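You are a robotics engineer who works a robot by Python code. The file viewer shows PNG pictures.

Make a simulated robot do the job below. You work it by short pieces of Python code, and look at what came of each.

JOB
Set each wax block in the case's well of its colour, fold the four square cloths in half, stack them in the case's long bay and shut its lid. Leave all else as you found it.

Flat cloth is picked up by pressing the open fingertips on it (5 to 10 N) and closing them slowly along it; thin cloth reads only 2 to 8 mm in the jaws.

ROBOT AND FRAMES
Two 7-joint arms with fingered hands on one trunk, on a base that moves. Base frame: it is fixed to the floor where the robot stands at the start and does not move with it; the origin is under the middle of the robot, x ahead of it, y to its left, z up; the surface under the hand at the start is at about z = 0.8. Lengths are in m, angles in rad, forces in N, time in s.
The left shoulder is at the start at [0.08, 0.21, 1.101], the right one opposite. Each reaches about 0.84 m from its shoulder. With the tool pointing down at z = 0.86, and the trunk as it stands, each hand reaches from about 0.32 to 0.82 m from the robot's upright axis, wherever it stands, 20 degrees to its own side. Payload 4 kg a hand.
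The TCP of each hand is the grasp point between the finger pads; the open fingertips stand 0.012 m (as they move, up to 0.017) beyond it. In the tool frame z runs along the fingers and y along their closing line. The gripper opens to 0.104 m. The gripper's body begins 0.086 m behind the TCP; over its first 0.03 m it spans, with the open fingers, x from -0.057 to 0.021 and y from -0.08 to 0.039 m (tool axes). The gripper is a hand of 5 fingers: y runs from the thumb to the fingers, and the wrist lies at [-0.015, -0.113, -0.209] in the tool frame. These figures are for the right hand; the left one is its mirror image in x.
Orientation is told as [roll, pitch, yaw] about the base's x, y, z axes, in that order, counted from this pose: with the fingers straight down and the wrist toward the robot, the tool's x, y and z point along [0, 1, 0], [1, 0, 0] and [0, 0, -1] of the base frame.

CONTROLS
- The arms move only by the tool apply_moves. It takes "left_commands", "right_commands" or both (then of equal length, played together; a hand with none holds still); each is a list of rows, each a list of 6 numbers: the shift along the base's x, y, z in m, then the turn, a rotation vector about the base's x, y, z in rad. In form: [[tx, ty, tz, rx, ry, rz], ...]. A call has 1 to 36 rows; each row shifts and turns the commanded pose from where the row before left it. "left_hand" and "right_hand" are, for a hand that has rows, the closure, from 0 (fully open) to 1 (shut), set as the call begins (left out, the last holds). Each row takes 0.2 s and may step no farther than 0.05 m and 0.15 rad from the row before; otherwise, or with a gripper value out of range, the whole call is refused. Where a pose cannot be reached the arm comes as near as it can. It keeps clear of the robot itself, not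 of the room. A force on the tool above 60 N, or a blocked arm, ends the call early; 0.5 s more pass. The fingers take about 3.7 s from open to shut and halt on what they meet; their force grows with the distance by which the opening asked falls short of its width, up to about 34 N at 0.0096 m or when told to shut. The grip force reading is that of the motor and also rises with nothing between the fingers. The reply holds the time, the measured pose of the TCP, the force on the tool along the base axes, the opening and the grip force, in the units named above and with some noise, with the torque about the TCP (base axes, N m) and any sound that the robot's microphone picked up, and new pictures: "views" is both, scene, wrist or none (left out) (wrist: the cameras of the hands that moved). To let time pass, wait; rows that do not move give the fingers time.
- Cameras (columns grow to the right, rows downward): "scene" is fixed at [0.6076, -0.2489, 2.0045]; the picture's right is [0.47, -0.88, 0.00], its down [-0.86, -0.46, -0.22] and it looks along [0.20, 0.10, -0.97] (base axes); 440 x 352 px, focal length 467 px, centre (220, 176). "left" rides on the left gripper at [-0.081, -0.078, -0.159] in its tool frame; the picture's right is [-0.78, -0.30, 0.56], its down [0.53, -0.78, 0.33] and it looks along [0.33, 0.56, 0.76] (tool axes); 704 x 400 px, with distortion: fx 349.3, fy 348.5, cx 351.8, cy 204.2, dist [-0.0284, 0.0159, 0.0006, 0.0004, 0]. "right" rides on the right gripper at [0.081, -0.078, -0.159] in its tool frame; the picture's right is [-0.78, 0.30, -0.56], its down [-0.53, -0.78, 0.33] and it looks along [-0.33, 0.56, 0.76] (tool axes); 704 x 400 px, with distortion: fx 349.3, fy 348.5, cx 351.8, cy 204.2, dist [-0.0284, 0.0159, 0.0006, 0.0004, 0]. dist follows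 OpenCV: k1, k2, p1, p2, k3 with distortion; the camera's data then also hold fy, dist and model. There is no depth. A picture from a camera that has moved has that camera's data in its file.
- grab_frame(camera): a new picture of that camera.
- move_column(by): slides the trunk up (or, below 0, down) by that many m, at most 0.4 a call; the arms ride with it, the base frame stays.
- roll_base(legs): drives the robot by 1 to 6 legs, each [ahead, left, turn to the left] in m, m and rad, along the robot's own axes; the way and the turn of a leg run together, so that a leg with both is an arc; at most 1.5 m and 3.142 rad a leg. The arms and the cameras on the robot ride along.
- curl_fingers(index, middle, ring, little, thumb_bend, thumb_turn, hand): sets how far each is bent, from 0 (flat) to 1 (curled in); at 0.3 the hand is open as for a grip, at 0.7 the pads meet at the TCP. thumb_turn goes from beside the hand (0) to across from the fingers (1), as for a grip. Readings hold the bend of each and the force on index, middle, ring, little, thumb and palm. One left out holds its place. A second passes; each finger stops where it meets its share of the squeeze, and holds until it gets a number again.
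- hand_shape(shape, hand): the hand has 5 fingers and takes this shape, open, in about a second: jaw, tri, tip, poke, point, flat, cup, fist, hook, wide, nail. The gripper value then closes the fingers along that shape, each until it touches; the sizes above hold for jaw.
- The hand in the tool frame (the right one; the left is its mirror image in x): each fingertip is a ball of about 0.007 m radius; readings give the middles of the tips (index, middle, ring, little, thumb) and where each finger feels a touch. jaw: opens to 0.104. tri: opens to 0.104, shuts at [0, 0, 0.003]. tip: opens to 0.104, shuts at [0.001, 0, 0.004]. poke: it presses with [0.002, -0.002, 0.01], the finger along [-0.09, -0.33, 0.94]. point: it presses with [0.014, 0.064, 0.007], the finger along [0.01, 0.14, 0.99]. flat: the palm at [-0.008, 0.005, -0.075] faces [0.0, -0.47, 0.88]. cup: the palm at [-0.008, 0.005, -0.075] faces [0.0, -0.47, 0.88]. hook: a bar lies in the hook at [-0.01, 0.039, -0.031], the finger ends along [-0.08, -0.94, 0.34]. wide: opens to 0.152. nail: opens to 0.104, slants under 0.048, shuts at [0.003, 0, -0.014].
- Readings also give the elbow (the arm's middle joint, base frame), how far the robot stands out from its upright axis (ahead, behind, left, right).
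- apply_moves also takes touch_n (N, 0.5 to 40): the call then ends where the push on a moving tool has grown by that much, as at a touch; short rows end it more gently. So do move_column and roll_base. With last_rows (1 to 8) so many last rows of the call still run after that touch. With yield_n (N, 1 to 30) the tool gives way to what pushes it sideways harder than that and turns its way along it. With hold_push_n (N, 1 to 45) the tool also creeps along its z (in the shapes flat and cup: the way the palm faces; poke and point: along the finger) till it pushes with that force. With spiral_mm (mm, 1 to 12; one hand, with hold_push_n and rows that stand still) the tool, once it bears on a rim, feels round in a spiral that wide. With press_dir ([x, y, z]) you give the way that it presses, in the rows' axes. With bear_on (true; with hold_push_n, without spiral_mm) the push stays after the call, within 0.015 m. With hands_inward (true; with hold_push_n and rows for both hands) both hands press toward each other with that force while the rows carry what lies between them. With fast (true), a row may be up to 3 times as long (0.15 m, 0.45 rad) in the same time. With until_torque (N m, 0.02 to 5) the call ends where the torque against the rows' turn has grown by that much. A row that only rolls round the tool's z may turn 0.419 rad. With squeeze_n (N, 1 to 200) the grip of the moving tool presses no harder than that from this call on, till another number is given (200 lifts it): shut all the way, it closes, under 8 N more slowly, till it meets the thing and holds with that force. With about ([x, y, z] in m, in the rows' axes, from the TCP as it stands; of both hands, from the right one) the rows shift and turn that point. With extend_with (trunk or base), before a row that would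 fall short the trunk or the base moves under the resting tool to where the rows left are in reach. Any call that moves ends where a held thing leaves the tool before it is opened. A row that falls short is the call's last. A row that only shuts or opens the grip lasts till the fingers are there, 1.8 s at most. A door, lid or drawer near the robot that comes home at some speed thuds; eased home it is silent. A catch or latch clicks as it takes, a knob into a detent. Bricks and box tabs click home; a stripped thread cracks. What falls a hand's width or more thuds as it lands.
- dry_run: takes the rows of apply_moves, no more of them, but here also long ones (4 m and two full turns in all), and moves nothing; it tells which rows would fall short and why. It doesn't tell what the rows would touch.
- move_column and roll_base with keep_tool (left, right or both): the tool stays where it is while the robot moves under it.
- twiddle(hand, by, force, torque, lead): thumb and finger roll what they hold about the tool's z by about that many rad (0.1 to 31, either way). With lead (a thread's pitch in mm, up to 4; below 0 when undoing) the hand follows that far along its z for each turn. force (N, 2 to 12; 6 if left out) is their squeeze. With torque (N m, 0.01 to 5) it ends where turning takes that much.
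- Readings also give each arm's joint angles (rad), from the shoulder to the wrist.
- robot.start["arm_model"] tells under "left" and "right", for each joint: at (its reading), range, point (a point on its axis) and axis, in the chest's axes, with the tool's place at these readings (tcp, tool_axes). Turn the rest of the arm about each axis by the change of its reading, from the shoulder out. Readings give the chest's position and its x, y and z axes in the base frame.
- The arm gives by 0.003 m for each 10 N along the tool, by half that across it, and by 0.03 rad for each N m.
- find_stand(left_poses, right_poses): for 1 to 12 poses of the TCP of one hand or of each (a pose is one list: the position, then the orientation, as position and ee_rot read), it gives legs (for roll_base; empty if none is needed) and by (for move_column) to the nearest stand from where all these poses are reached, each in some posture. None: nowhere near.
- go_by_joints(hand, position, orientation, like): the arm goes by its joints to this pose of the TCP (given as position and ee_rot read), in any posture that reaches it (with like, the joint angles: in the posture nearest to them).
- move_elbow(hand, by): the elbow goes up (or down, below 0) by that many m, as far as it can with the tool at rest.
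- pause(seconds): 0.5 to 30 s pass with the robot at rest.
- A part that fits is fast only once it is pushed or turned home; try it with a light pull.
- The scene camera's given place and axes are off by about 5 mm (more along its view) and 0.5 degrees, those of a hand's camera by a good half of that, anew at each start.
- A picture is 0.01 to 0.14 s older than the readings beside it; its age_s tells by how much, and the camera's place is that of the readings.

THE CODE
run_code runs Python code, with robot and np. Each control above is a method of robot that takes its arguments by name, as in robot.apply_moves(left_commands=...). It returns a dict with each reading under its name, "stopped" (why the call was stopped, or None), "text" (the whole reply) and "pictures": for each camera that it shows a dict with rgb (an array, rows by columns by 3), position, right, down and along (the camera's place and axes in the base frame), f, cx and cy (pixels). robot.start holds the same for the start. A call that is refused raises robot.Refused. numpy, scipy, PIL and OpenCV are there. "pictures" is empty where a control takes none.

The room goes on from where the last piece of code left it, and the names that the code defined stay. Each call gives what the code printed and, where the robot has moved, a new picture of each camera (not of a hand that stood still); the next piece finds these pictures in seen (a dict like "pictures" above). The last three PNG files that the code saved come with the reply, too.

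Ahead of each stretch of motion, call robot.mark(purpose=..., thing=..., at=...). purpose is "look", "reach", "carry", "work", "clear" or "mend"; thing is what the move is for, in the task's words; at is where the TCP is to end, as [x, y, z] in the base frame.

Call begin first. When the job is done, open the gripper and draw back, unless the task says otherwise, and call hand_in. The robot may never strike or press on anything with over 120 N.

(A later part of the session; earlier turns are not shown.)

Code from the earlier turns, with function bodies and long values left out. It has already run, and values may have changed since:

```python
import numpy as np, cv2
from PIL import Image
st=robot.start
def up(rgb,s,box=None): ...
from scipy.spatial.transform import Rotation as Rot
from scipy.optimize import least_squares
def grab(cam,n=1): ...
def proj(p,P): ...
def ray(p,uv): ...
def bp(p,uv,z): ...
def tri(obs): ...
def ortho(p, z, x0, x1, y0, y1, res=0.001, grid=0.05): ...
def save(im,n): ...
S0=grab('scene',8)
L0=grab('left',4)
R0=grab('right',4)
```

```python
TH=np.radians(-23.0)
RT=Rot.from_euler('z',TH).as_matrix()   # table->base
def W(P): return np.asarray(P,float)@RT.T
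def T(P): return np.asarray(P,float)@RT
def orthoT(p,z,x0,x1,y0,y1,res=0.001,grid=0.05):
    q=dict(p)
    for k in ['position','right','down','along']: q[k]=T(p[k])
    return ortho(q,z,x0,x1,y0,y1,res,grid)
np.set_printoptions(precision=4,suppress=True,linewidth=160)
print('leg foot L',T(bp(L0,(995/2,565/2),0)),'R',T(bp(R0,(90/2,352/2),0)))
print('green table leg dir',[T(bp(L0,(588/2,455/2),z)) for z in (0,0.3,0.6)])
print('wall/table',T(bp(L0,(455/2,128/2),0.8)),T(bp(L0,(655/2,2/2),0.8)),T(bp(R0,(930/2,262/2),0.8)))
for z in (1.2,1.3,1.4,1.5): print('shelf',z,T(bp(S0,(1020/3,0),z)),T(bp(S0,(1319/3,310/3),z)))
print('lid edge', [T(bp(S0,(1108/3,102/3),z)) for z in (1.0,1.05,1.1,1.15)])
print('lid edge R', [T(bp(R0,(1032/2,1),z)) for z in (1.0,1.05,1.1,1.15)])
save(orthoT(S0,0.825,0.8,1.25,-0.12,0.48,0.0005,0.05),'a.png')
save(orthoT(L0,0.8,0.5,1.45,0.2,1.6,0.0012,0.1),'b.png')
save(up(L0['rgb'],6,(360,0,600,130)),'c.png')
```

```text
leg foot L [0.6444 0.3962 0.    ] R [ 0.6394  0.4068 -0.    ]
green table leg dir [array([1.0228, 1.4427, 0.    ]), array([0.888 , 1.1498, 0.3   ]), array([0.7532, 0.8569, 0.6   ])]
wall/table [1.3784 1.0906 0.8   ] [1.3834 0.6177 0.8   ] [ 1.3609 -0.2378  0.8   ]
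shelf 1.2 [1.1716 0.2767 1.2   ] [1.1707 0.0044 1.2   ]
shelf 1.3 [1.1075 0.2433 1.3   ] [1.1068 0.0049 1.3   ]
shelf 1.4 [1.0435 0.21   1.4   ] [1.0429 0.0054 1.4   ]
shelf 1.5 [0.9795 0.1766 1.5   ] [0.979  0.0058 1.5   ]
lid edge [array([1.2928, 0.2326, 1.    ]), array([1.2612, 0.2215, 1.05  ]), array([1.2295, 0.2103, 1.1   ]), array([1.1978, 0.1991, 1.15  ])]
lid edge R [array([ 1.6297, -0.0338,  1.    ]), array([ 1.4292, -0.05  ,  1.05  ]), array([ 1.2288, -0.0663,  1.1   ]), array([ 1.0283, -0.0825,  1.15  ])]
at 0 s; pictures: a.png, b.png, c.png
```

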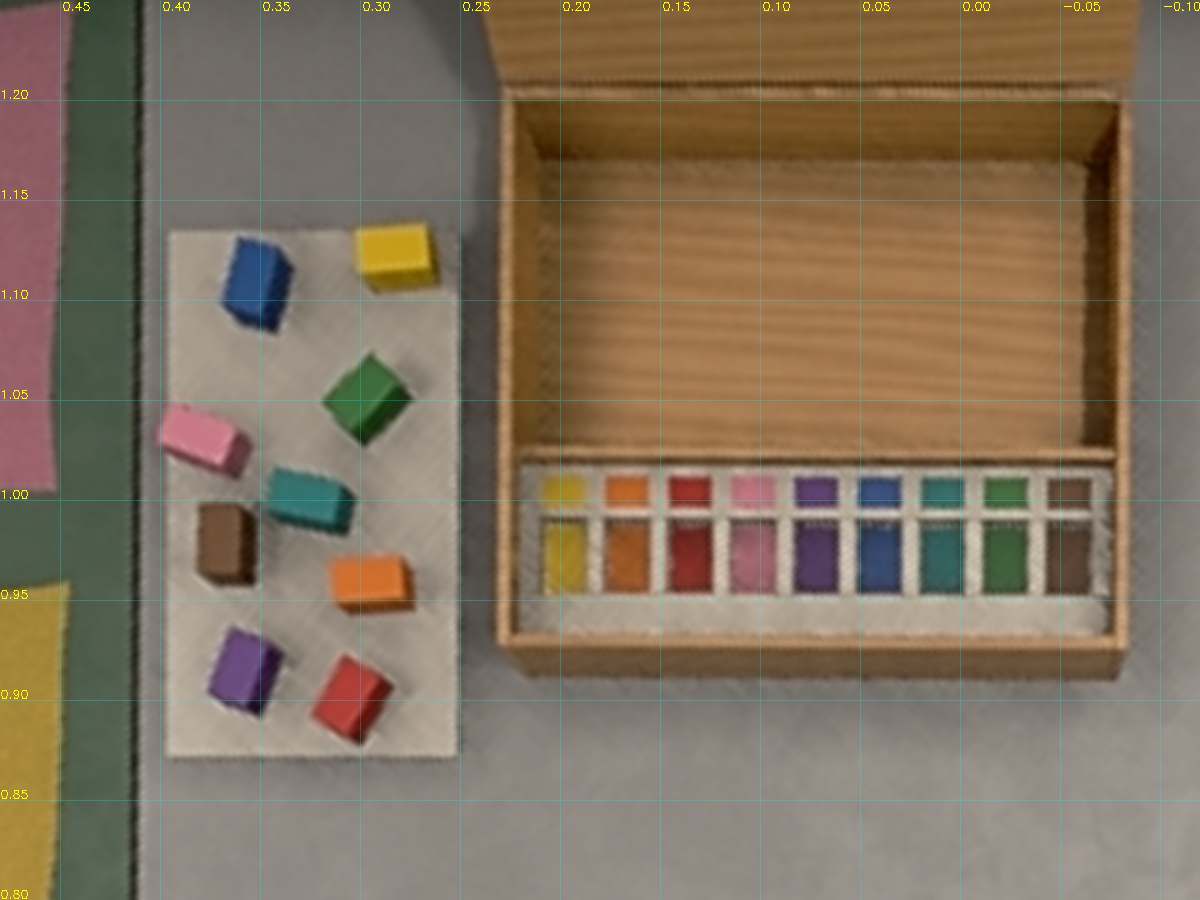

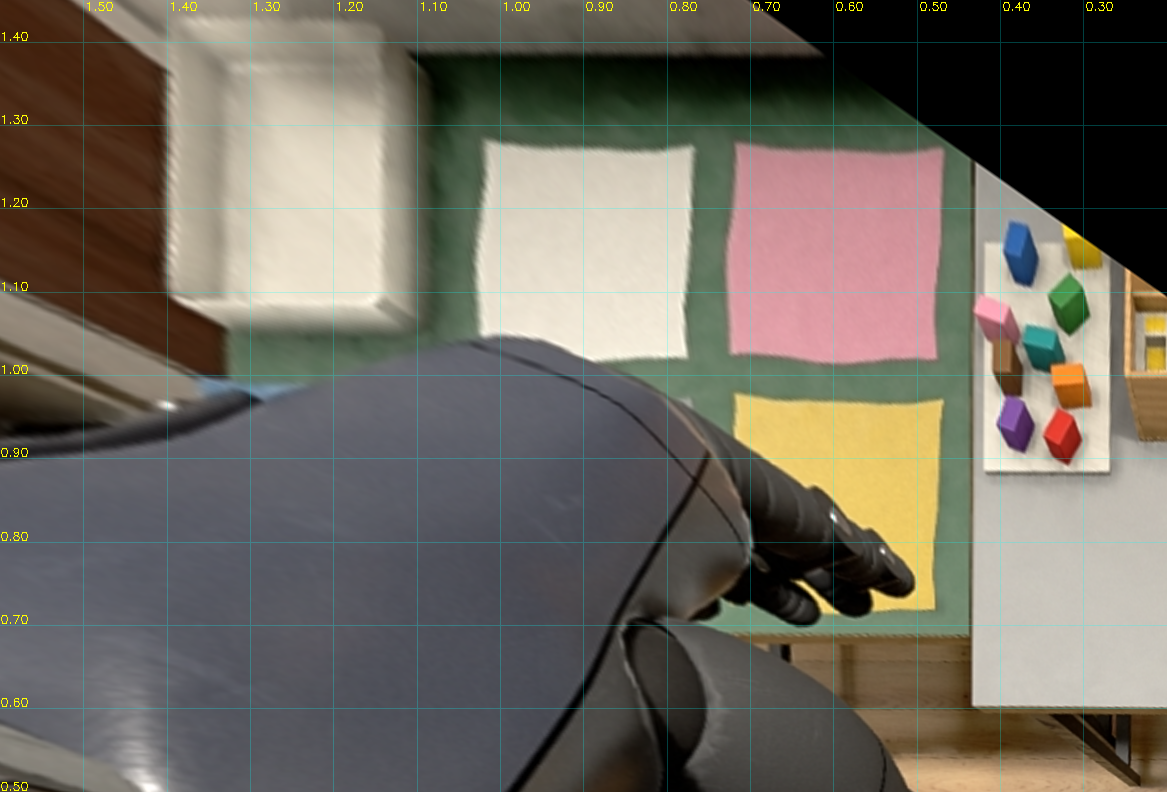

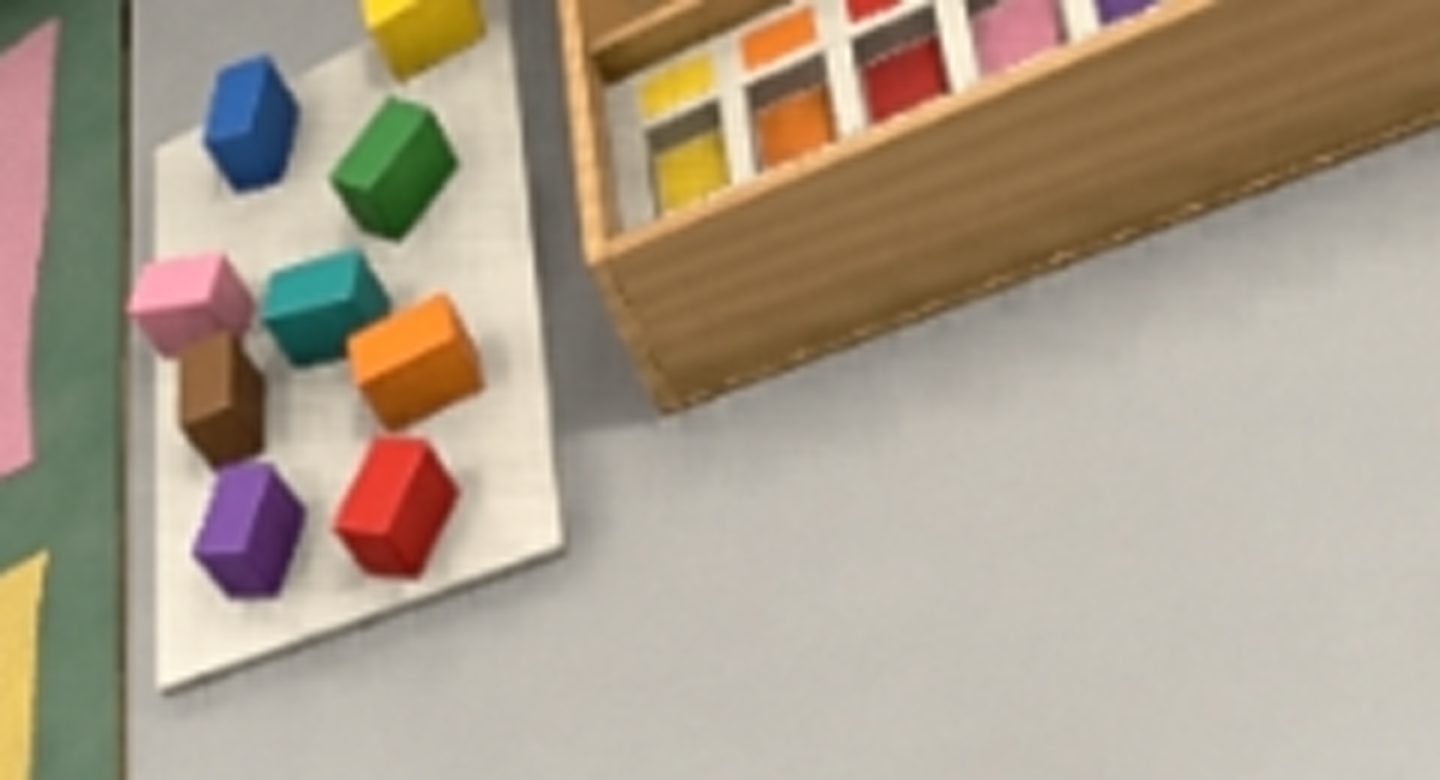

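```python
AM=robot.start['arm_model']
R_DOWN=np.array([[0,1,0],[1,0,0],[0,0,-1.]]).T
def Rrpy(rpy): return Rot.from_euler('xyz',rpy).as_matrix()@R_DOWN
def rpy_of(R): return Rot.from_matrix(R@R_DOWN.T).as_euler('xyz')
def fk(h,q,allp=False):
    m=AM[h]; R=np.eye(3); t=np.zeros(3); pts=[]
    for i in range(7):
        p=np.array(m['point'][i]); a=np.array(m['axis'][i]); a=a/np.linalg.norm(a)
        pts.append(R@p+t)
        Ri=Rot.from_rotvec(a*(q[i]-m['at'][i])).as_matrix()
        t=t+R@(p-Ri@p); R=R@Ri
    P=R@np.array(m['tcp'])+t; Rt=R@np.array(m['tool_axes']).T
    return (P,Rt,np.array(pts)) if allp else (P,Rt)
def ik(h,P,R,q0=None,margin=0.05,wreg=0.002):
    m=AM[h]; lo=np.array(m['range'])[:,0]+margin; hi=np.array(m['range'])[:,1]-margin
    if q0 is None: q0=np.array(m['at'])
    q0=np.clip(q0,lo+1e-3,hi-1e-3)
    def f(q):
        p,r=fk(h,q); return np.r_[p-P,0.2*Rot.from_matrix(r@R.T).as_rotvec(),wreg*(q-q0)]
    s=least_squares(f,q0,bounds=(lo,hi),max_nfev=60)
    return s.x,np.linalg.norm(s.fun[:3]),np.linalg.norm(s.fun[3:6])/0.2
def Ryaw(deg,pitch=0,roll=0): return Rrpy(np.radians([roll,pitch,deg]))
def reach(h,stand,P,R,q0=None,zc=1.1):
    # stand (a,l,heading deg) and P,R in table frame
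    Rc=Rot.from_euler('z',stand[2],degrees=True).as_matrix()
    return ik(h,Rc.T@(np.array(P)-np.array([stand[0],stand[1],zc])),Rc.T@R,q0)
blocks0={'red':(0.898,0.305,-35),'purple':(0.912,0.36,-22),'brown':(0.977,0.37,3),'pink':(1.03,0.38,-112),'teal':(1.0,0.327,-102),'orange':(0.958,0.297,-85),'green':(1.05,0.298,-42),'blue':(1.107,0.353,-17),'yellow':(1.12,0.285,-85)}
for stand in [(0.33,0.08,0),(0.36,0.08,0),(0.33,0.1,-25),(0.36,0.1,-25),(0.36,0.16,-30)]:
    print(stand)
    for n,(a,l,y) in list(blocks0.items())+[('w0',(0.96,0.197,0)),('w8',(0.96,-0.05,0))]:
        q,ep,er=reach('left',stand,[a,l,0.825 if n[0]!='w' else 0.85],Ryaw(y))
        print('  ',n,np.round(q,2),round(ep,3),round(er,3),np.round(fk('left',q,True)[2][3],2))
```

```text
(0.33, 0.08, 0)
   red [ 0.9   1.06 -1.2   1.45  1.14 -1.2  -0.24] 0.0 0.0 [ 0.22  0.42 -0.15]
   purple [ 0.97  1.09 -1.22  1.42  1.08 -1.16 -0.09] 0.0 0.0 [ 0.21  0.44 -0.15]
   brown [ 0.78  1.21 -1.29  1.22  0.85 -1.11  0.46] 0.0 0.0 [ 0.26  0.42 -0.11]
   pink [ 0.31  1.46 -0.78  0.08  1.3  -1.62 -2.17] 0.046 0.273 [ 0.36  0.31 -0.05]
   teal [ 0.26  1.44 -0.75  0.08  1.33 -1.63 -1.96] 0.022 0.13 [ 0.36  0.3  -0.05]
   orange [ 0.39  1.27 -0.78  0.49  1.38 -1.6  -1.5 ] 0.0 0.0 [ 0.33  0.33 -0.1 ]
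   green [ 0.31  1.32 -0.83  0.4   1.26 -1.14 -0.85] 0.0 0.0 [ 0.35  0.31 -0.09]
   blue [ 0.21  1.43 -0.86  0.08  1.19 -0.89 -0.57] 0.006 0.028 [ 0.36  0.29 -0.06]
   yellow [ 0.17  1.43 -0.71  0.08  1.35 -1.21 -1.68] 0.056 0.319 [ 0.37  0.27 -0.06]
   w0 [ 0.47  1.28 -1.35  1.33  0.77 -1.26  0.84] 0.0 0.0 [ 0.32  0.36 -0.09]
   w8 [-0.29  1.4  -1.32  0.71  0.72 -1.25  1.06] 0.0 0.0 [ 0.37  0.14 -0.06]
(0.36, 0.08, 0)
   red [ 1.    1.05 -1.27  1.58  1.14 -1.2  -0.19] 0.0 0.0 [ 0.2   0.44 -0.16]
   purple [ 1.07  1.07 -1.28  1.55  1.08 -1.17 -0.04] 0.0 0.0 [ 0.19  0.45 -0.15]
   brown [ 0.87  1.19 -1.34  1.37  0.84 -1.14  0.52] 0.0 0.0 [ 0.24  0.44 -0.12]
   pink [ 0.32  1.45 -0.79  0.08  1.3  -1.69 -2.17] 0.034 0.202 [ 0.35  0.32 -0.05]
   teal [ 0.27  1.43 -0.75  0.08  1.33 -1.7  -1.96] 0.01 0.058 [ 0.36  0.3  -0.05]
   orange [ 0.5   1.18 -0.82  0.75  1.4  -1.62 -1.38] 0.0 0.0 [ 0.31  0.35 -0.13]
   green [ 0.45  1.22 -0.9   0.7   1.24 -1.18 -0.71] 0.0 0.0 [ 0.32  0.34 -0.11]
   blue [ 0.36  1.33 -0.94  0.4   1.14 -0.97 -0.4 ] 0.0 0.0 [ 0.34  0.33 -0.08]
   yellow [ 0.18  1.43 -0.71  0.08  1.35 -1.29 -1.68] 0.043 0.248 [ 0.37  0.28 -0.06]
   w0 [ 0.53  1.27 -1.39  1.47  0.75 -1.31  0.92] 0.0 0.0 [ 0.31  0.37 -0.09]
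   w8 [-0.24  1.38 -1.35  0.88  0.7  -1.33  1.16] 0.0 0.0 [ 0.37  0.16 -0.06]
(0.33, 0.1, -25)
   red [ 1.6   0.86 -1.17  1.75  1.07 -1.38 -0.31] 0.0 0.0 [ 0.05  0.43 -0.2 ]
   purple [ 1.65  0.87 -1.13  1.7   0.99 -1.36 -0.21] 0.0 0.0 [ 0.04  0.43 -0.2 ]
   brown [ 1.52  1.13 -1.35  1.56  0.84 -1.18  0.47] 0.0 0.0 [ 0.07  0.48 -0.13]
   pink [ 0.82  1.45 -0.79  0.08  1.28 -1.81 -2.23] 0.018 0.105 [ 0.27  0.44 -0.05]
   teal [ 0.89  1.31 -0.78  0.4   1.36 -1.83 -1.86] 0.0 0.001 [ 0.25  0.44 -0.09]
   orange [ 1.12  1.05 -0.81  1.03  1.36 -1.72 -1.32] 0.0 0.0 [ 0.18  0.45 -0.16]
   green [ 1.08  1.1  -0.9   1.    1.18 -1.27 -0.65] 0.0 0.0 [ 0.19  0.45 -0.15]
   blue [ 1.04  1.21 -0.98  0.8   1.07 -1.08 -0.29] 0.0 0.0 [ 0.2   0.46 -0.12]
   yellow [ 0.68  1.43 -0.71  0.08  1.34 -1.44 -1.72] 0.024 0.139 [ 0.3   0.41 -0.06]
   w0 [ 1.16  1.24 -1.43  1.71  0.73 -1.37  0.94] 0.0 0.0 [ 0.17  0.48 -0.1 ]
   w8 [ 0.36  1.32 -1.38  1.24  0.66 -1.48  1.28] 0.0 0.0 [ 0.34  0.33 -0.08]
(0.36, 0.1, -25)
   red [ 1.65  0.73 -1.1   1.86  1.   -1.5  -0.35] 0.0 0.001 [ 0.04  0.4  -0.23]
   purple [ 1.73  0.78 -1.11  1.81  0.95 -1.44 -0.24] 0.0 0.001 [ 0.03  0.41 -0.22]
   brown [ 1.62  1.14 -1.42  1.68  0.84 -1.19  0.51] 0.0 0.0 [ 0.04  0.48 -0.13]
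   pink [ 0.84  1.44 -0.8   0.08  1.28 -1.88 -2.23] 0.006 0.036 [ 0.26  0.44 -0.05]
   teal [ 1.01  1.2  -0.8   0.68  1.38 -1.86 -1.74] 0.0 0.0 [ 0.21  0.45 -0.12]
   orange [ 1.2   0.99 -0.83  1.19  1.36 -1.75 -1.27] 0.0 0.0 [ 0.15  0.44 -0.18]
   green [ 1.17  1.04 -0.94  1.17  1.16 -1.3  -0.58] 0.0 0.0 [ 0.16  0.45 -0.16]
   blue [ 1.14  1.15 -1.02  1.    1.04 -1.12 -0.21] 0.0 0.0 [ 0.17  0.46 -0.13]
   yellow [ 0.69  1.43 -0.71  0.08  1.34 -1.51 -1.72] 0.011 0.068 [ 0.3   0.41 -0.06]
   w0 [ 1.22  1.25 -1.48  1.83  0.73 -1.39  1.02] 0.0 0.0 [ 0.16  0.48 -0.1 ]
   w8 [ 0.38  1.31 -1.4   1.36  0.65 -1.54  1.35] 0.0 0.0 [ 0.34  0.34 -0.08]
(0.36, 0.16, -30)
   red [ 1.69  0.68 -1.16  1.97  0.9  -1.51 -0.22] 0.0 0.001 [ 0.04  0.39 -0.24]
   purple [ 1.82  0.77 -1.22  1.93  0.89 -1.42 -0.08] 0.0 0.0 [ 0.01  0.4  -0.22]
   brown [ 1.66  1.19 -1.52  1.79  0.8  -1.2   0.72] 0.0 0.0 [ 0.03  0.49 -0.11]
   pink [ 0.95  1.34 -0.8   0.34  1.34 -1.91 -2.04] 0.0 0.001 [ 0.23  0.46 -0.08]
   teal [ 1.09  1.12 -0.8   0.88  1.38 -1.84 -1.58] 0.0 0.0 [ 0.19  0.45 -0.14]
   orange [ 1.26  0.93 -0.85  1.33  1.33 -1.72 -1.14] 0.0 0.0 [ 0.14  0.44 -0.19]
   green [ 1.25  1.02 -1.01  1.29  1.12 -1.28 -0.44] 0.0 0.0 [ 0.14  0.45 -0.17]
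   blue [ 1.23  1.13 -1.09  1.13  0.98 -1.13 -0.04] 0.0 0.0 [ 0.15  0.47 -0.14]
   yellow [ 0.71  1.43 -0.71  0.08  1.34 -1.52 -1.65] 0.002 0.015 [ 0.29  0.41 -0.06]
   w0 [ 1.17  1.26 -1.49  1.85  0.7  -1.46  1.15] 0.0 0.0 [ 0.17  0.48 -0.09]
   w8 [ 0.31  1.33 -1.39  1.24  0.65 -1.56  1.39] 0.0 0.0 [ 0.35  0.32 -0.07]
at 0 s; pictures: none, as the robot has not moved
```

```python
def Rg(yaw,lean=0,pitch=0):
    # lean: turn about the closing line (+ = wrist goes to the right at yaw 0); pitch about tool x
    return (Rot.from_euler('z',yaw,degrees=True)*Rot.from_euler('x',lean,degrees=True)*Rot.from_euler('y',pitch,degrees=True)).as_matrix()@R_DOWN
print(Rg(0,15)@np.array([0,0,-1.]))
opts=[('red',0.898,0.305,-35,0),('purple',0.912,0.36,-22,0),('brown',0.977,0.37,3,0),('pink',1.03,0.38,68,0),('teal',1.0,0.327,78,0),('orange',0.958,0.297,-85,0),('green',1.05,0.298,-42,0),('blue',1.107,0.353,-17,0),('yellow',1.115,0.285,-85,0),('yellow',1.115,0.285,-85,15),('w0',0.96,0.197,0,0),('w0',0.96,0.197,0,15),('w8',0.96,-0.05,0,0)]
for stand in [(0.36,0.12,-15),(0.36,0.14,-22)]:
    print(stand)
    for n,a,l,y,le in opts:
        q,ep,er=reach('left',stand,[a,l,0.825 if n[0]!='w' else 0.85],Rg(y,le))
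        print('  ',n,y,le,np.round(q,2),round(ep,3),round(er,3),np.round(fk('left',q,True)[2][3],2))
```

```text
[ 0.     -0.2588  0.9659]
(0.36, 0.12, -15)
   red -35 0 [ 1.41  1.03 -1.39  1.81  1.12 -1.2  -0.07] 0.0 0.001 [ 0.1   0.47 -0.16]
   purple -22 0 [ 1.46  0.96 -1.3   1.77  0.99 -1.27  0.  ] 0.0 0.001 [ 0.09  0.45 -0.18]
   brown 3 0 [ 1.27  1.17 -1.43  1.61  0.8  -1.19  0.64] 0.0 0.0 [ 0.14  0.48 -0.12]
   pink 68 0 [ 0.76  1.28 -1.36  1.11  0.58 -1.72  1.69] 0.0 0.0 [ 0.27  0.42 -0.09]
   teal 78 0 [ 0.64  1.26 -1.34  1.13  0.59 -1.92  1.94] 0.0 0.0 [ 0.29  0.4  -0.1 ]
   orange -85 0 [ 0.9   1.04 -0.86  1.1   1.37 -1.66 -1.22] 0.0 0.0 [ 0.22  0.42 -0.16]
   green -42 0 [ 0.87  1.11 -0.98  1.06  1.18 -1.22 -0.52] 0.0 0.0 [ 0.24  0.42 -0.14]
   blue -17 0 [ 0.83  1.21 -1.05  0.87  1.04 -1.06 -0.14] 0.0 0.0 [ 0.25  0.43 -0.12]
   yellow -85 0 [ 0.44  1.43 -0.71  0.08  1.35 -1.43 -1.66] 0.018 0.107 [ 0.34  0.35 -0.06]
   yellow -85 15 [ 0.52  1.34 -0.72  0.3   1.35 -1.34 -1.71] 0.0 0.001 [ 0.32  0.37 -0.08]
   w0 0 0 [ 0.85  1.26 -1.44  1.68  0.71 -1.4   1.05] 0.0 0.0 [ 0.25  0.44 -0.09]
   w0 0 15 [ 0.68  1.39 -1.56  1.6   0.7  -1.55  1.09] 0.0 0.0 [ 0.29  0.41 -0.05]
   w8 0 0 [ 0.03  1.35 -1.37  1.08  0.67 -1.45  1.29] 0.0 0.0 [ 0.37  0.24 -0.07]
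(0.36, 0.14, -22)
   red -35 0 [ 1.57  0.93 -1.35  1.89  1.05 -1.29 -0.09] 0.0 0.001 [ 0.06  0.45 -0.18]
   purple -22 0 [ 1.63  0.89 -1.28  1.86  0.95 -1.33 -0.01] 0.0 0.0 [ 0.04  0.44 -0.19]
   brown 3 0 [ 1.45  1.18 -1.47  1.7   0.8  -1.2   0.69] 0.0 0.0 [ 0.09  0.49 -0.12]
   pink 68 0 [ 0.93  1.26 -1.37  1.22  0.57 -1.78  1.72] 0.0 0.0 [ 0.23  0.45 -0.1 ]
   teal 78 0 [ 0.81  1.27 -1.4   1.24  0.65 -1.96  2.01] 0.0 0.0 [ 0.26  0.43 -0.09]
   orange -85 0 [ 1.07  0.99 -0.86  1.22  1.36 -1.68 -1.17] 0.0 0.0 [ 0.18  0.43 -0.18]
   green -42 0 [ 1.05  1.07 -1.    1.18  1.15 -1.25 -0.47] 0.0 0.0 [ 0.19  0.44 -0.15]
   blue -17 0 [ 1.02  1.17 -1.08  1.01  1.01 -1.09 -0.08] 0.0 0.0 [ 0.21  0.45 -0.13]
   yellow -85 0 [ 0.56  1.43 -0.71  0.08  1.34 -1.48 -1.65] 0.009 0.054 [ 0.32  0.38 -0.06]
   yellow -85 15 [ 0.73  1.24 -0.76  0.56  1.33 -1.37 -1.58] 0.0 0.0 [ 0.28  0.41 -0.11]
   w0 0 0 [ 0.99  1.26 -1.46  1.76  0.7  -1.44  1.11] 0.0 0.0 [ 0.22  0.46 -0.09]
   w0 0 15 [ 0.81  1.39 -1.57  1.68  0.7  -1.59  1.15] 0.0 0.0 [ 0.27  0.44 -0.05]
   w8 0 0 [ 0.16  1.34 -1.38  1.15  0.66 -1.5   1.34] 0.0 0.0 [ 0.36  0.28 -0.07]
at 0 s; pictures: none, as the robot has not moved
```

```python
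LAST=robot.start
def keep(r):
    global LAST
    LAST=r; return r
def base_now(r=None):
    r=r or LAST
    x,y,h=r['robot x, y, heading']; p=T([x,y,0]); return np.array([p[0],p[1],np.degrees(h-TH)])
def leg_between(s,t):
    th=np.radians(t[2]-s[2]); d=Rot.from_euler('z',-s[2],degrees=True).as_matrix()[:2,:2]@(np.array(t[:2])-np.array(s[:2]))
    k=1 if abs(th)<1e-4 else (th/2)/np.sin(th/2)
    d=k*Rot.from_euler('z',-th/2).as_matrix()[:2,:2]@d
    return [float(d[0]),float(d[1]),float(th)]
leg=leg_between(base_now(),(0.36,0.14,-22)); print(leg)
robot.mark(purpose='reach',thing='wax blocks',at=W([0.84,-0.02,1.2]).tolist())
r=keep(robot.roll_base(legs=[leg])); print(r['text']); print(base_now())
r=keep(robot.hand_shape(shape='tip',hand='left')); print(r['text'])
```

```text
[0.3717727281265444, 0.1394640384252592, -0.7873981633974483]
time: 3.5
left_position: [0.755, -0.3581, 1.2007]
left_ee_rot: [0.002, 0.0, -0.803]
left_ft_force: [2.0, -2.4, 0.8]
left_ft_torque: [0.49, 0.23, -0.03]
left_opening: 0.1037
left_grip_force: 0.2
left_shape: jaw
left_bend: [0.3, 0.3, 0.3, 0.3, 0.3, 0.97]
left_finger forces: [0.0, 0.1, 0.0, 0.1, 0.0, 0.0]
left_fingertips: [[-0.006, 0.057, 0.0033], [0.0106, 0.0594, 0.0039], [0.0277, 0.0607, -0.0001], [0.0425, 0.0575, -0.0193], [0.0, -0.0591, 0.0021]]
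left_joint angles: [0.155, 1.998, -0.902, 1.232, 1.143, -2.016, 0.927]
left_elbow: [0.825, -0.083, 1.214]
right_position: [0.4275, -0.606, 1.1321]
right_ee_rot: [0.003, 0.0, -0.801]
right_ft_force: [1.3, -0.8, -0.4]
right_ft_torque: [0.1, 0.14, -0.04]
right_opening: 0.1037
right_grip_force: 0.0
right_shape: jaw
right_bend: [0.3, 0.3, 0.3, 0.3, 0.3, 0.97]
right_finger forces: [0.0, 0.1, 0.0, 0.0, 0.0, 0.1]
right_fingertips: [[0.0056, 0.0578, 0.0032], [-0.0105, 0.0584, 0.0042], [-0.0286, 0.0596, 0.0002], [-0.0432, 0.0574, -0.0185], [0.0001, -0.0589, 0.0018]]
right_joint angles: [1.25, 1.691, -0.728, 1.56, 1.475, -1.801, 0.297]
right_elbow: [0.141, -0.479, 1.122]
trunk travel left (down, up): [-0.476, 0.364]
robot x, y, heading: [0.3853, -0.0157, -0.806]
stands out: [0.58, 0.27, 0.34, 0.56]
chest position: [0.3867, -0.0183, 1.1006]
chest axes: [[0.6947, -0.7193, -0.0012], [0.7193, 0.6947, 0.0015], [-0.0002, -0.0019, 1.0]]
[  0.3608   0.1361 -23.1804]
time: 4.4
left_position: [0.7573, -0.3592, 1.1997]
left_ee_rot: [0.002, 0.003, -0.801]
left_ft_force: [0.2, -2.2, 0.4]
left_ft_torque: [0.39, 0.07, 0.18]
left_opening: 0.103
left_grip_force: 0.2
left_shape: tip
left_bend: [0.31, 0.92, 0.92, 0.92, 0.3, 0.97]
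left_finger forces: [0.0, 0.0, 0.0, 0.0, 0.1, 0.0]
left_fingertips: [[-0.0007, 0.0576, 0.0031], [0.0094, -0.003, -0.0459], [0.0251, -0.0081, -0.048], [0.0372, -0.009, -0.055], [0.0, -0.0591, 0.0021]]
left_joint angles: [0.155, 1.998, -0.902, 1.23, 1.141, -2.016, 0.925]
left_elbow: [0.825, -0.083, 1.214]
right_position: [0.43, -0.6074, 1.1311]
right_ee_rot: [0.002, 0.003, -0.801]
right_ft_force: [1.1, -0.8, 0.2]
right_ft_torque: [0.07, 0.23, 0.17]
right_opening: 0.1037
right_grip_force: 0.0
right_shape: jaw
right_bend: [0.3, 0.3, 0.3, 0.3, 0.3, 0.97]
right_finger forces: [0.0, 0.0, 0.1, 0.0, 0.1, 0.0]
right_fingertips: [[0.0056, 0.0578, 0.0032], [-0.0105, 0.0584, 0.0042], [-0.0286, 0.0596, 0.0002], [-0.0432, 0.0574, -0.0185], [0.0001, -0.0589, 0.0018]]
right_joint angles: [1.248, 1.691, -0.73, 1.559, 1.473, -1.799, 0.297]
right_elbow: [0.142, -0.479, 1.122]
trunk travel left (down, up): [-0.476, 0.364]
robot x, y, heading: [0.3855, -0.0157, -0.806]
stands out: [0.57, 0.27, 0.34, 0.56]
chest position: [0.3881, -0.0191, 1.1005]
chest axes: [[0.6949, -0.7191, -0.0027], [0.7191, 0.6949, 0.0011], [0.001, -0.0027, 1.0]]
at 4 s; pictures: scene, right, left
```

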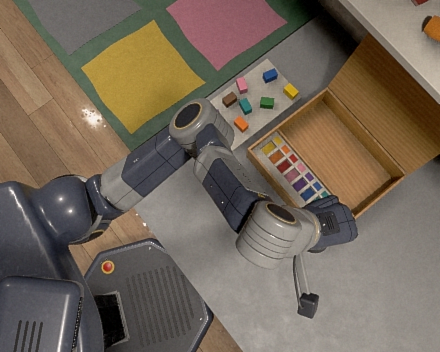

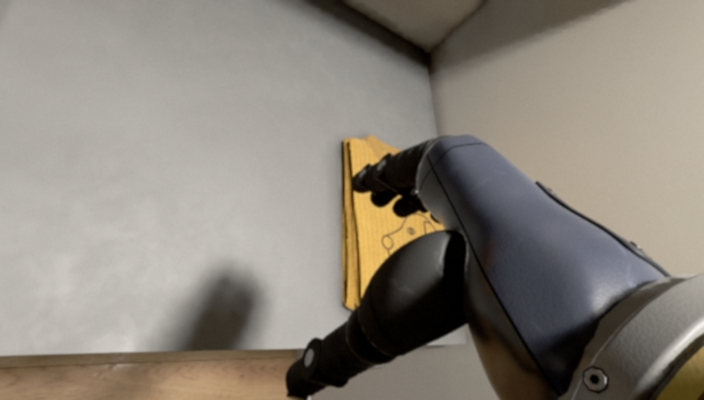

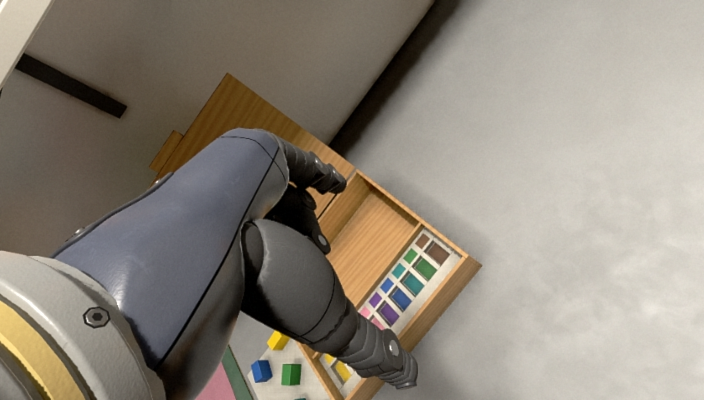

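```python
S1=grab('scene',6); L1=grab('left',4); R1=grab('right',2)
save(up(S1['rgb'],3),'a.png'); save(up(L1['rgb'],2),'b.png'); save(up(L1['rgb'],6,(290,150,500,400)),'c.png')
print(T(L1['position']))
```

```text
[ 0.7339 -0.0795  1.3578]
at 4 s; pictures: a.png, b.png, c.png
```

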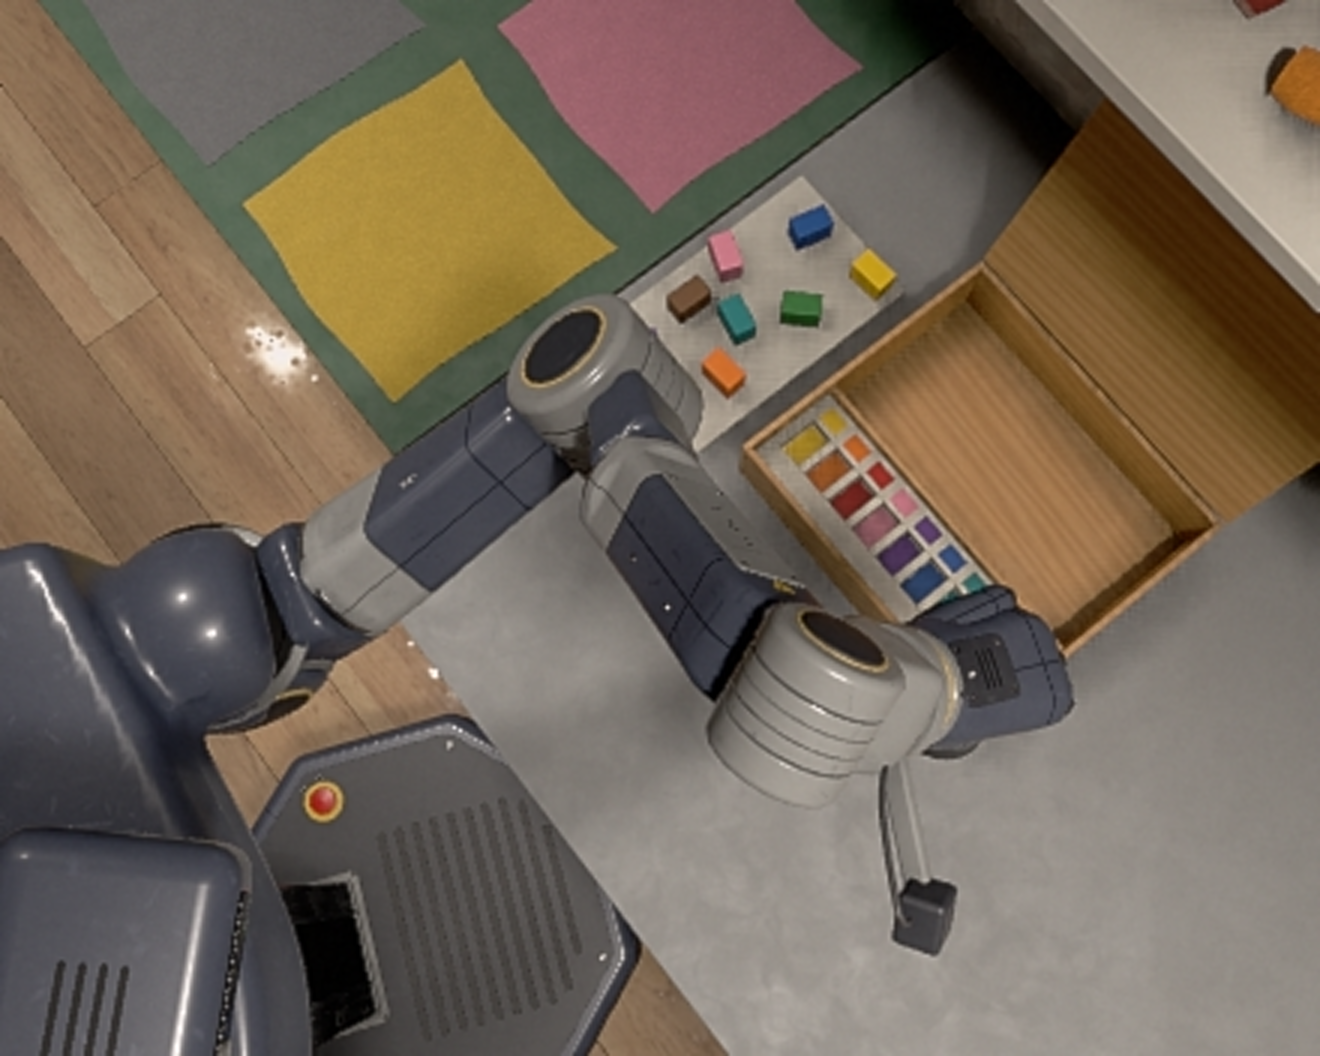

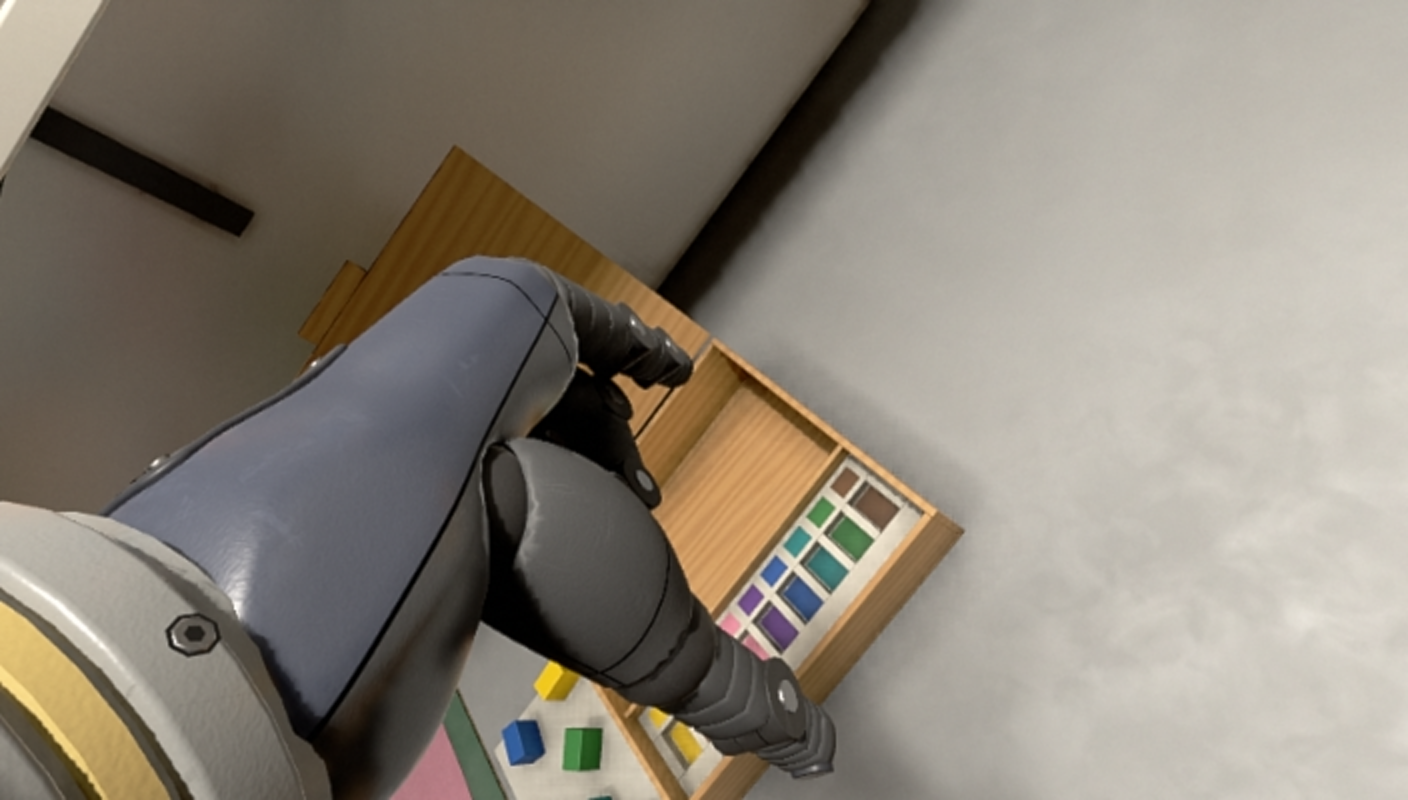

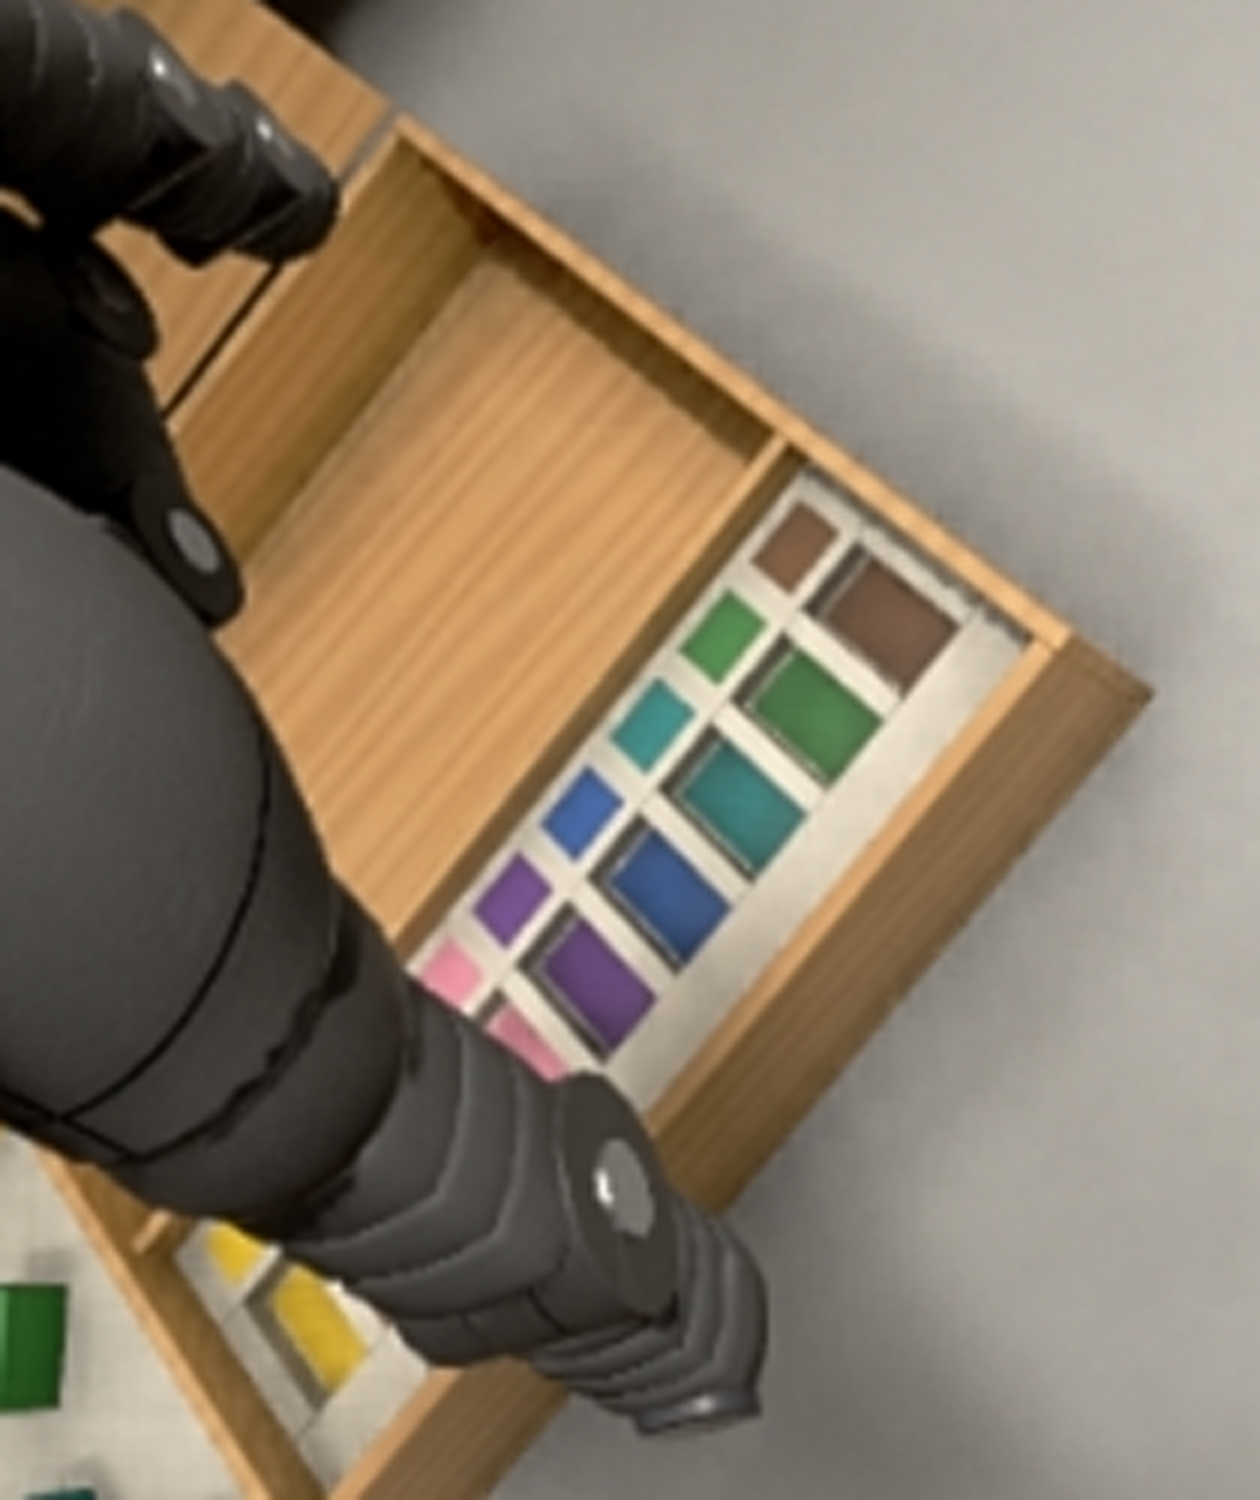

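```python
from scipy.spatial.transform import Slerp
def pose(h,r=None):
    r=r or LAST
    return T(r[h+'_position']), RT.T@Rrpy(r[h+'_ee_rot'])
def smooth_path(pts,rad):
    # polyline with rounded corners -> dense points and their waypoint parameter
    pts=[np.array(p,float) for p in pts]; n=len(pts); out=[pts[0]]; par=[0.]
    for i in range(1,n-1):
        a,b,c=pts[i-1:i+2]; l1=np.linalg.norm(b-a); l2=np.linalg.norm(c-b)
        r_=rad[i-1] if hasattr(rad,'__len__') else rad
        f1=min(0.5 if i>1 else 0.95,r_/max(l1,1e-6)); f2=min(0.5 if i<n-2 else 0.95,r_/max(l2,1e-6))
        p0=b+(a-b)*f1; p2=b+(c-b)*f2
        for t in np.linspace(0,1,21):
            out.append((1-t)**2*p0+2*t*(1-t)*b+t*t*p2); par.append((1-t)**2*(i-f1)+2*t*(1-t)*i+t*t*(i+f2))
    out.append(pts[-1]); par.append(n-1.)
    return np.array(out),np.array(par)
def plan(P0,R0,wps,v=0.04,w=0.12,rad=0.03,n=None,ease=True):
    pts=[P0]+[p for p,_ in wps]; Rs=[R0]
    for _,R in wps: Rs.append(Rs[-1] if R is None else R)
    D,par=smooth_path(pts,rad); par=par+np.arange(len(par))*1e-9
    pp=np.linspace(0,par[-1],600); D=np.stack([np.interp(pp,par,D[:,k]) for k in range(3)],1); pp=np.clip(pp,0,len(pts)-1)
    sl=Slerp(np.arange(len(Rs)),Rot.from_matrix(np.array(Rs))); RR=sl(pp)
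    ds=np.maximum(np.linalg.norm(np.diff(D,axis=0),axis=1)/v,(RR[1:]*RR[:-1].inv()).magnitude()/w)+1e-9
    s=np.r_[0,np.cumsum(ds)]
    if n is None: n=max(1,int(np.ceil(s[-1]+(1.0 if ease and s[-1]>1 else 0))))
    wt=np.ones(n)
    if ease and n>=3: wt[0]=0.55; wt[-1]=0.45
    ss=np.r_[0,np.cumsum(wt)]/wt.sum()*s[-1]
    Ps=np.stack([np.interp(ss,s,D[:,k]) for k in range(3)],1); Rr=sl(np.clip(np.interp(ss,s,pp),0,len(pts)-1))
    return Ps,Rr
def rows_of(Ps,Rr):
    return [[float(x) for x in np.r_[W(Ps[i+1]-Ps[i]),W((Rr[i+1]*Rr[i].inv()).as_rotvec())]] for i in range(len(Ps)-1)]
def brief(h,r=None):
    r=r or LAST; P,R=pose(h,r)
    print(h,'t=%.1f'%r['time'],'P',P,'rpy',np.round(np.degrees(rpy_of(R)),1),'F',np.round(T(r[h+'_ft_force']),1),'open',r[h+'_opening'],'grip',r[h+'_grip_force'],'ff',r[h+'_finger forces'],'stop',r['stopped'])
    known=('left_','right_','time','trunk travel','robot x','stands out','chest ')
    for ln in r['text'].split('\n'):
        if ln.strip() and not ln.startswith(known): print('   >>',ln)
def go(h,wps,grip=None,v=0.04,w=0.12,rad=0.03,n=None,ease=True,extra=0,dry=False,**kw):
    P0,R0=pose(h); rows=rows_of(*plan(P0,R0,wps,v,w,rad,n,ease))+[[0.]*6]*extra
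    if dry:
        r=robot.dry_run(**{h+'_commands':rows}); print(len(rows),r['text']); return r
    a={h+'_commands':rows}
    if grip is not None: a[h+'_hand']=float(grip)
    r=keep(robot.apply_moves(**a,**kw)); brief(h); return r
CAMT={'left':(np.array([-0.081,-0.078,-0.159]),),}
_P,_R=pose('left'); 
CAML={k:(_R.T@(T(L1[k])-(_P if k=='position' else 0))) for k in ['position','right','down','along']}
print(CAML)
def simcam(P,R,C=CAML,p0=L1):
    q=dict(p0)
    for k in ['right','down','along']: q[k]=W(R@C[k])
    q['position']=W(P+R@C['position']); return q
COL={'yellow':(230,190,20),'orange':(235,120,30),'red':(200,35,35),'pink':(235,130,165),'purple':(115,60,160),'blue':(35,85,175),'teal':(30,140,140),'green':(50,135,55),'brown':(115,75,45)}
ORDER=list(COL)
ims=[]
for P,y in [((0.86,0.2,1.05),-28),((0.87,0.27,1.02),-30),((0.89,0.305,0.95),-35),((0.87,0.30,1.0),-10)]:
    q=simcam(np.array(P),Rg(y)); im=(L1['rgb']*0.6).astype(np.uint8)
    for i,n in enumerate(ORDER):
        for X in [(blocks0[n][0],blocks0[n][1],0.83),(0.96,0.195-0.031*i,0.84)]:
            u=proj(q,W(X)); cv2.circle(im,(int(u[0]),int(u[1])),7,COL[n],-1)
    ims.append(im)
save(np.vstack([np.hstack(ims[:2]),np.hstack(ims[2:])]),'a.png')
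```

```text
{'position': array([-0.0812, -0.0785, -0.158 ]), 'right': array([-0.7766, -0.2946,  0.5567]), 'down': array([ 0.5336, -0.7776,  0.3327]), 'along': array([0.3348, 0.5554, 0.7612])}
at 4 s; pictures: a.png
```

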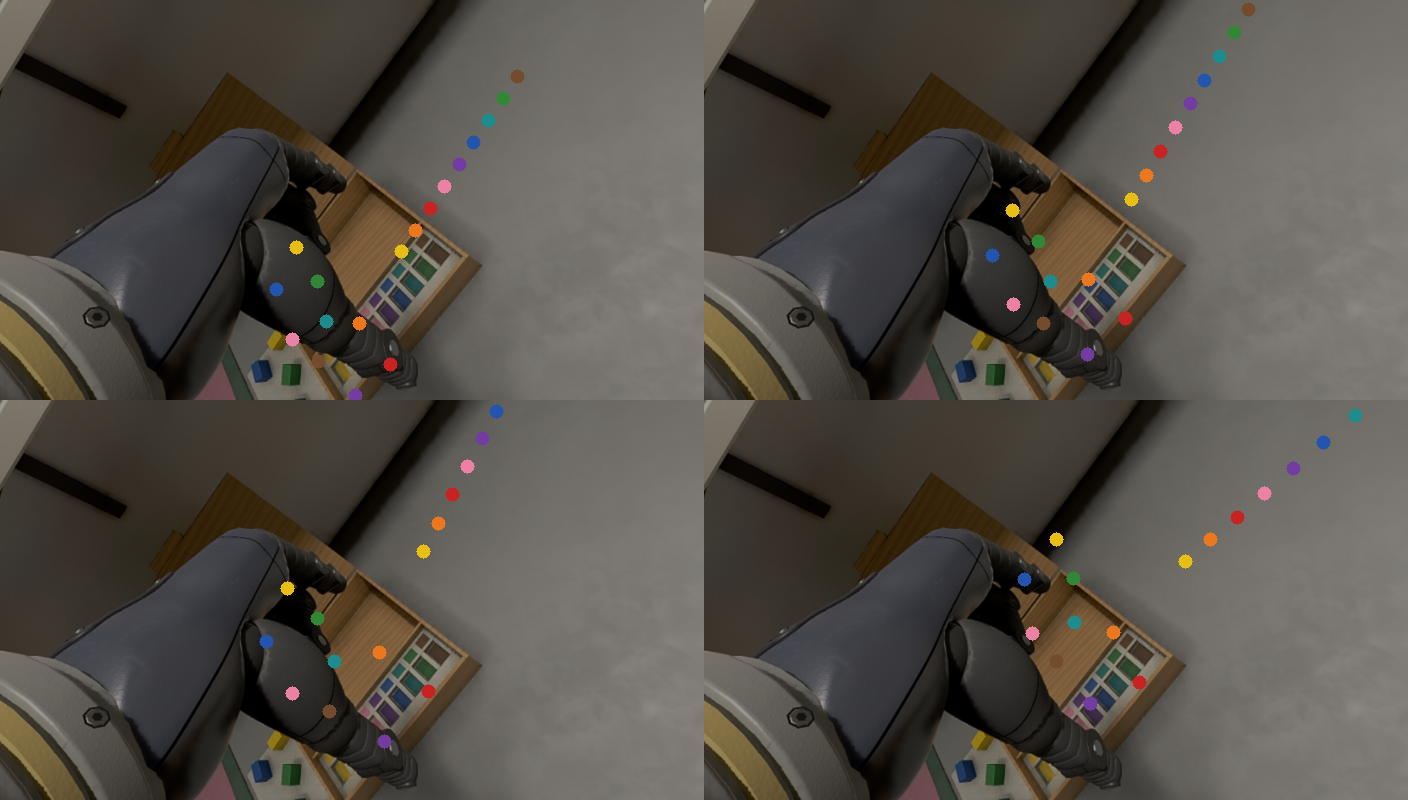

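```python
robot.mark(purpose='reach',thing='red wax block',at=W([0.898,0.31,0.824]).tolist())
r=go('left',[([0.875,0.235,1.02],Rg(-28))],grip=0.5,extra=1)
print(r['text'])
L2=grab('left',4); S2=grab('scene',2)
save(up(L2['rgb'],2),'b.png'); save(up(L2['rgb'],5,(370,0,630,260)),'c.png')
```

```text
left t=7.7 P [0.8745 0.237  1.0202] rpy [ -0.1   0.  -28.1] F [ 0.3 -0.7  1.9] open 0.0518 grip 0.1 ff [0.0, 0.1, 0.1, 0.0, 0.0, 0.0] stop None
   >> left joints allow a turn about the tool's z of: [1.92, -0.873]
time: 7.7
left_position: [0.8976, -0.1235, 1.0202]
left_ee_rot: [-0.002, 0.0, -0.892]
left_ft_force: [0.0, -0.8, 1.9]
left_ft_torque: [0.29, 0.02, 0.05]
left_opening: 0.0518
left_grip_force: 0.1
left_shape: tip
left_bend: [0.49, 0.93, 0.95, 0.96, 0.5, 1.0]
left_finger forces: [0.0, 0.1, 0.1, 0.0, 0.0, 0.0]
left_fingertips: [[0.0, 0.033, 0.0036], [0.0078, -0.0037, -0.0463], [0.0247, -0.0076, -0.0552], [0.0371, -0.0097, -0.0623], [-0.0002, -0.0342, 0.0029]]
left_joint angles: [1.3, 1.494, -0.958, 1.998, 1.403, -1.609, 0.525]
left_elbow: [0.848, 0.229, 1.067]
right_position: [0.43, -0.6064, 1.1315]
right_ee_rot: [0.002, 0.002, -0.801]
right_ft_force: [1.5, -0.6, 1.1]
right_ft_torque: [0.17, 0.47, 0.13]
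right_opening: 0.1037
right_grip_force: 0.0
right_shape: jaw
right_bend: [0.3, 0.3, 0.3, 0.3, 0.3, 0.97]
right_finger forces: [0.1, 0.0, 0.0, 0.1, 0.0, 0.1]
right_fingertips: [[0.0056, 0.0578, 0.0032], [-0.0105, 0.0584, 0.0042], [-0.0286, 0.0596, 0.0002], [-0.0432, 0.0574, -0.0185], [0.0001, -0.0589, 0.0018]]
right_joint angles: [1.248, 1.688, -0.731, 1.56, 1.471, -1.798, 0.295]
right_elbow: [0.141, -0.479, 1.122]
left joints allow a turn about the tool's z of: [1.92, -0.873]
trunk travel left (down, up): [-0.476, 0.364]
robot x, y, heading: [0.3855, -0.0157, -0.806]
stands out: [0.53, 0.27, 0.57, 0.56]
chest position: [0.3884, -0.0179, 1.1017]
chest axes: [[0.6949, -0.7191, -0.002], [0.7191, 0.6949, 0.0002], [0.0013, -0.0015, 1.0]]
at 8 s; pictures: scene, left, b.png, c.png
```

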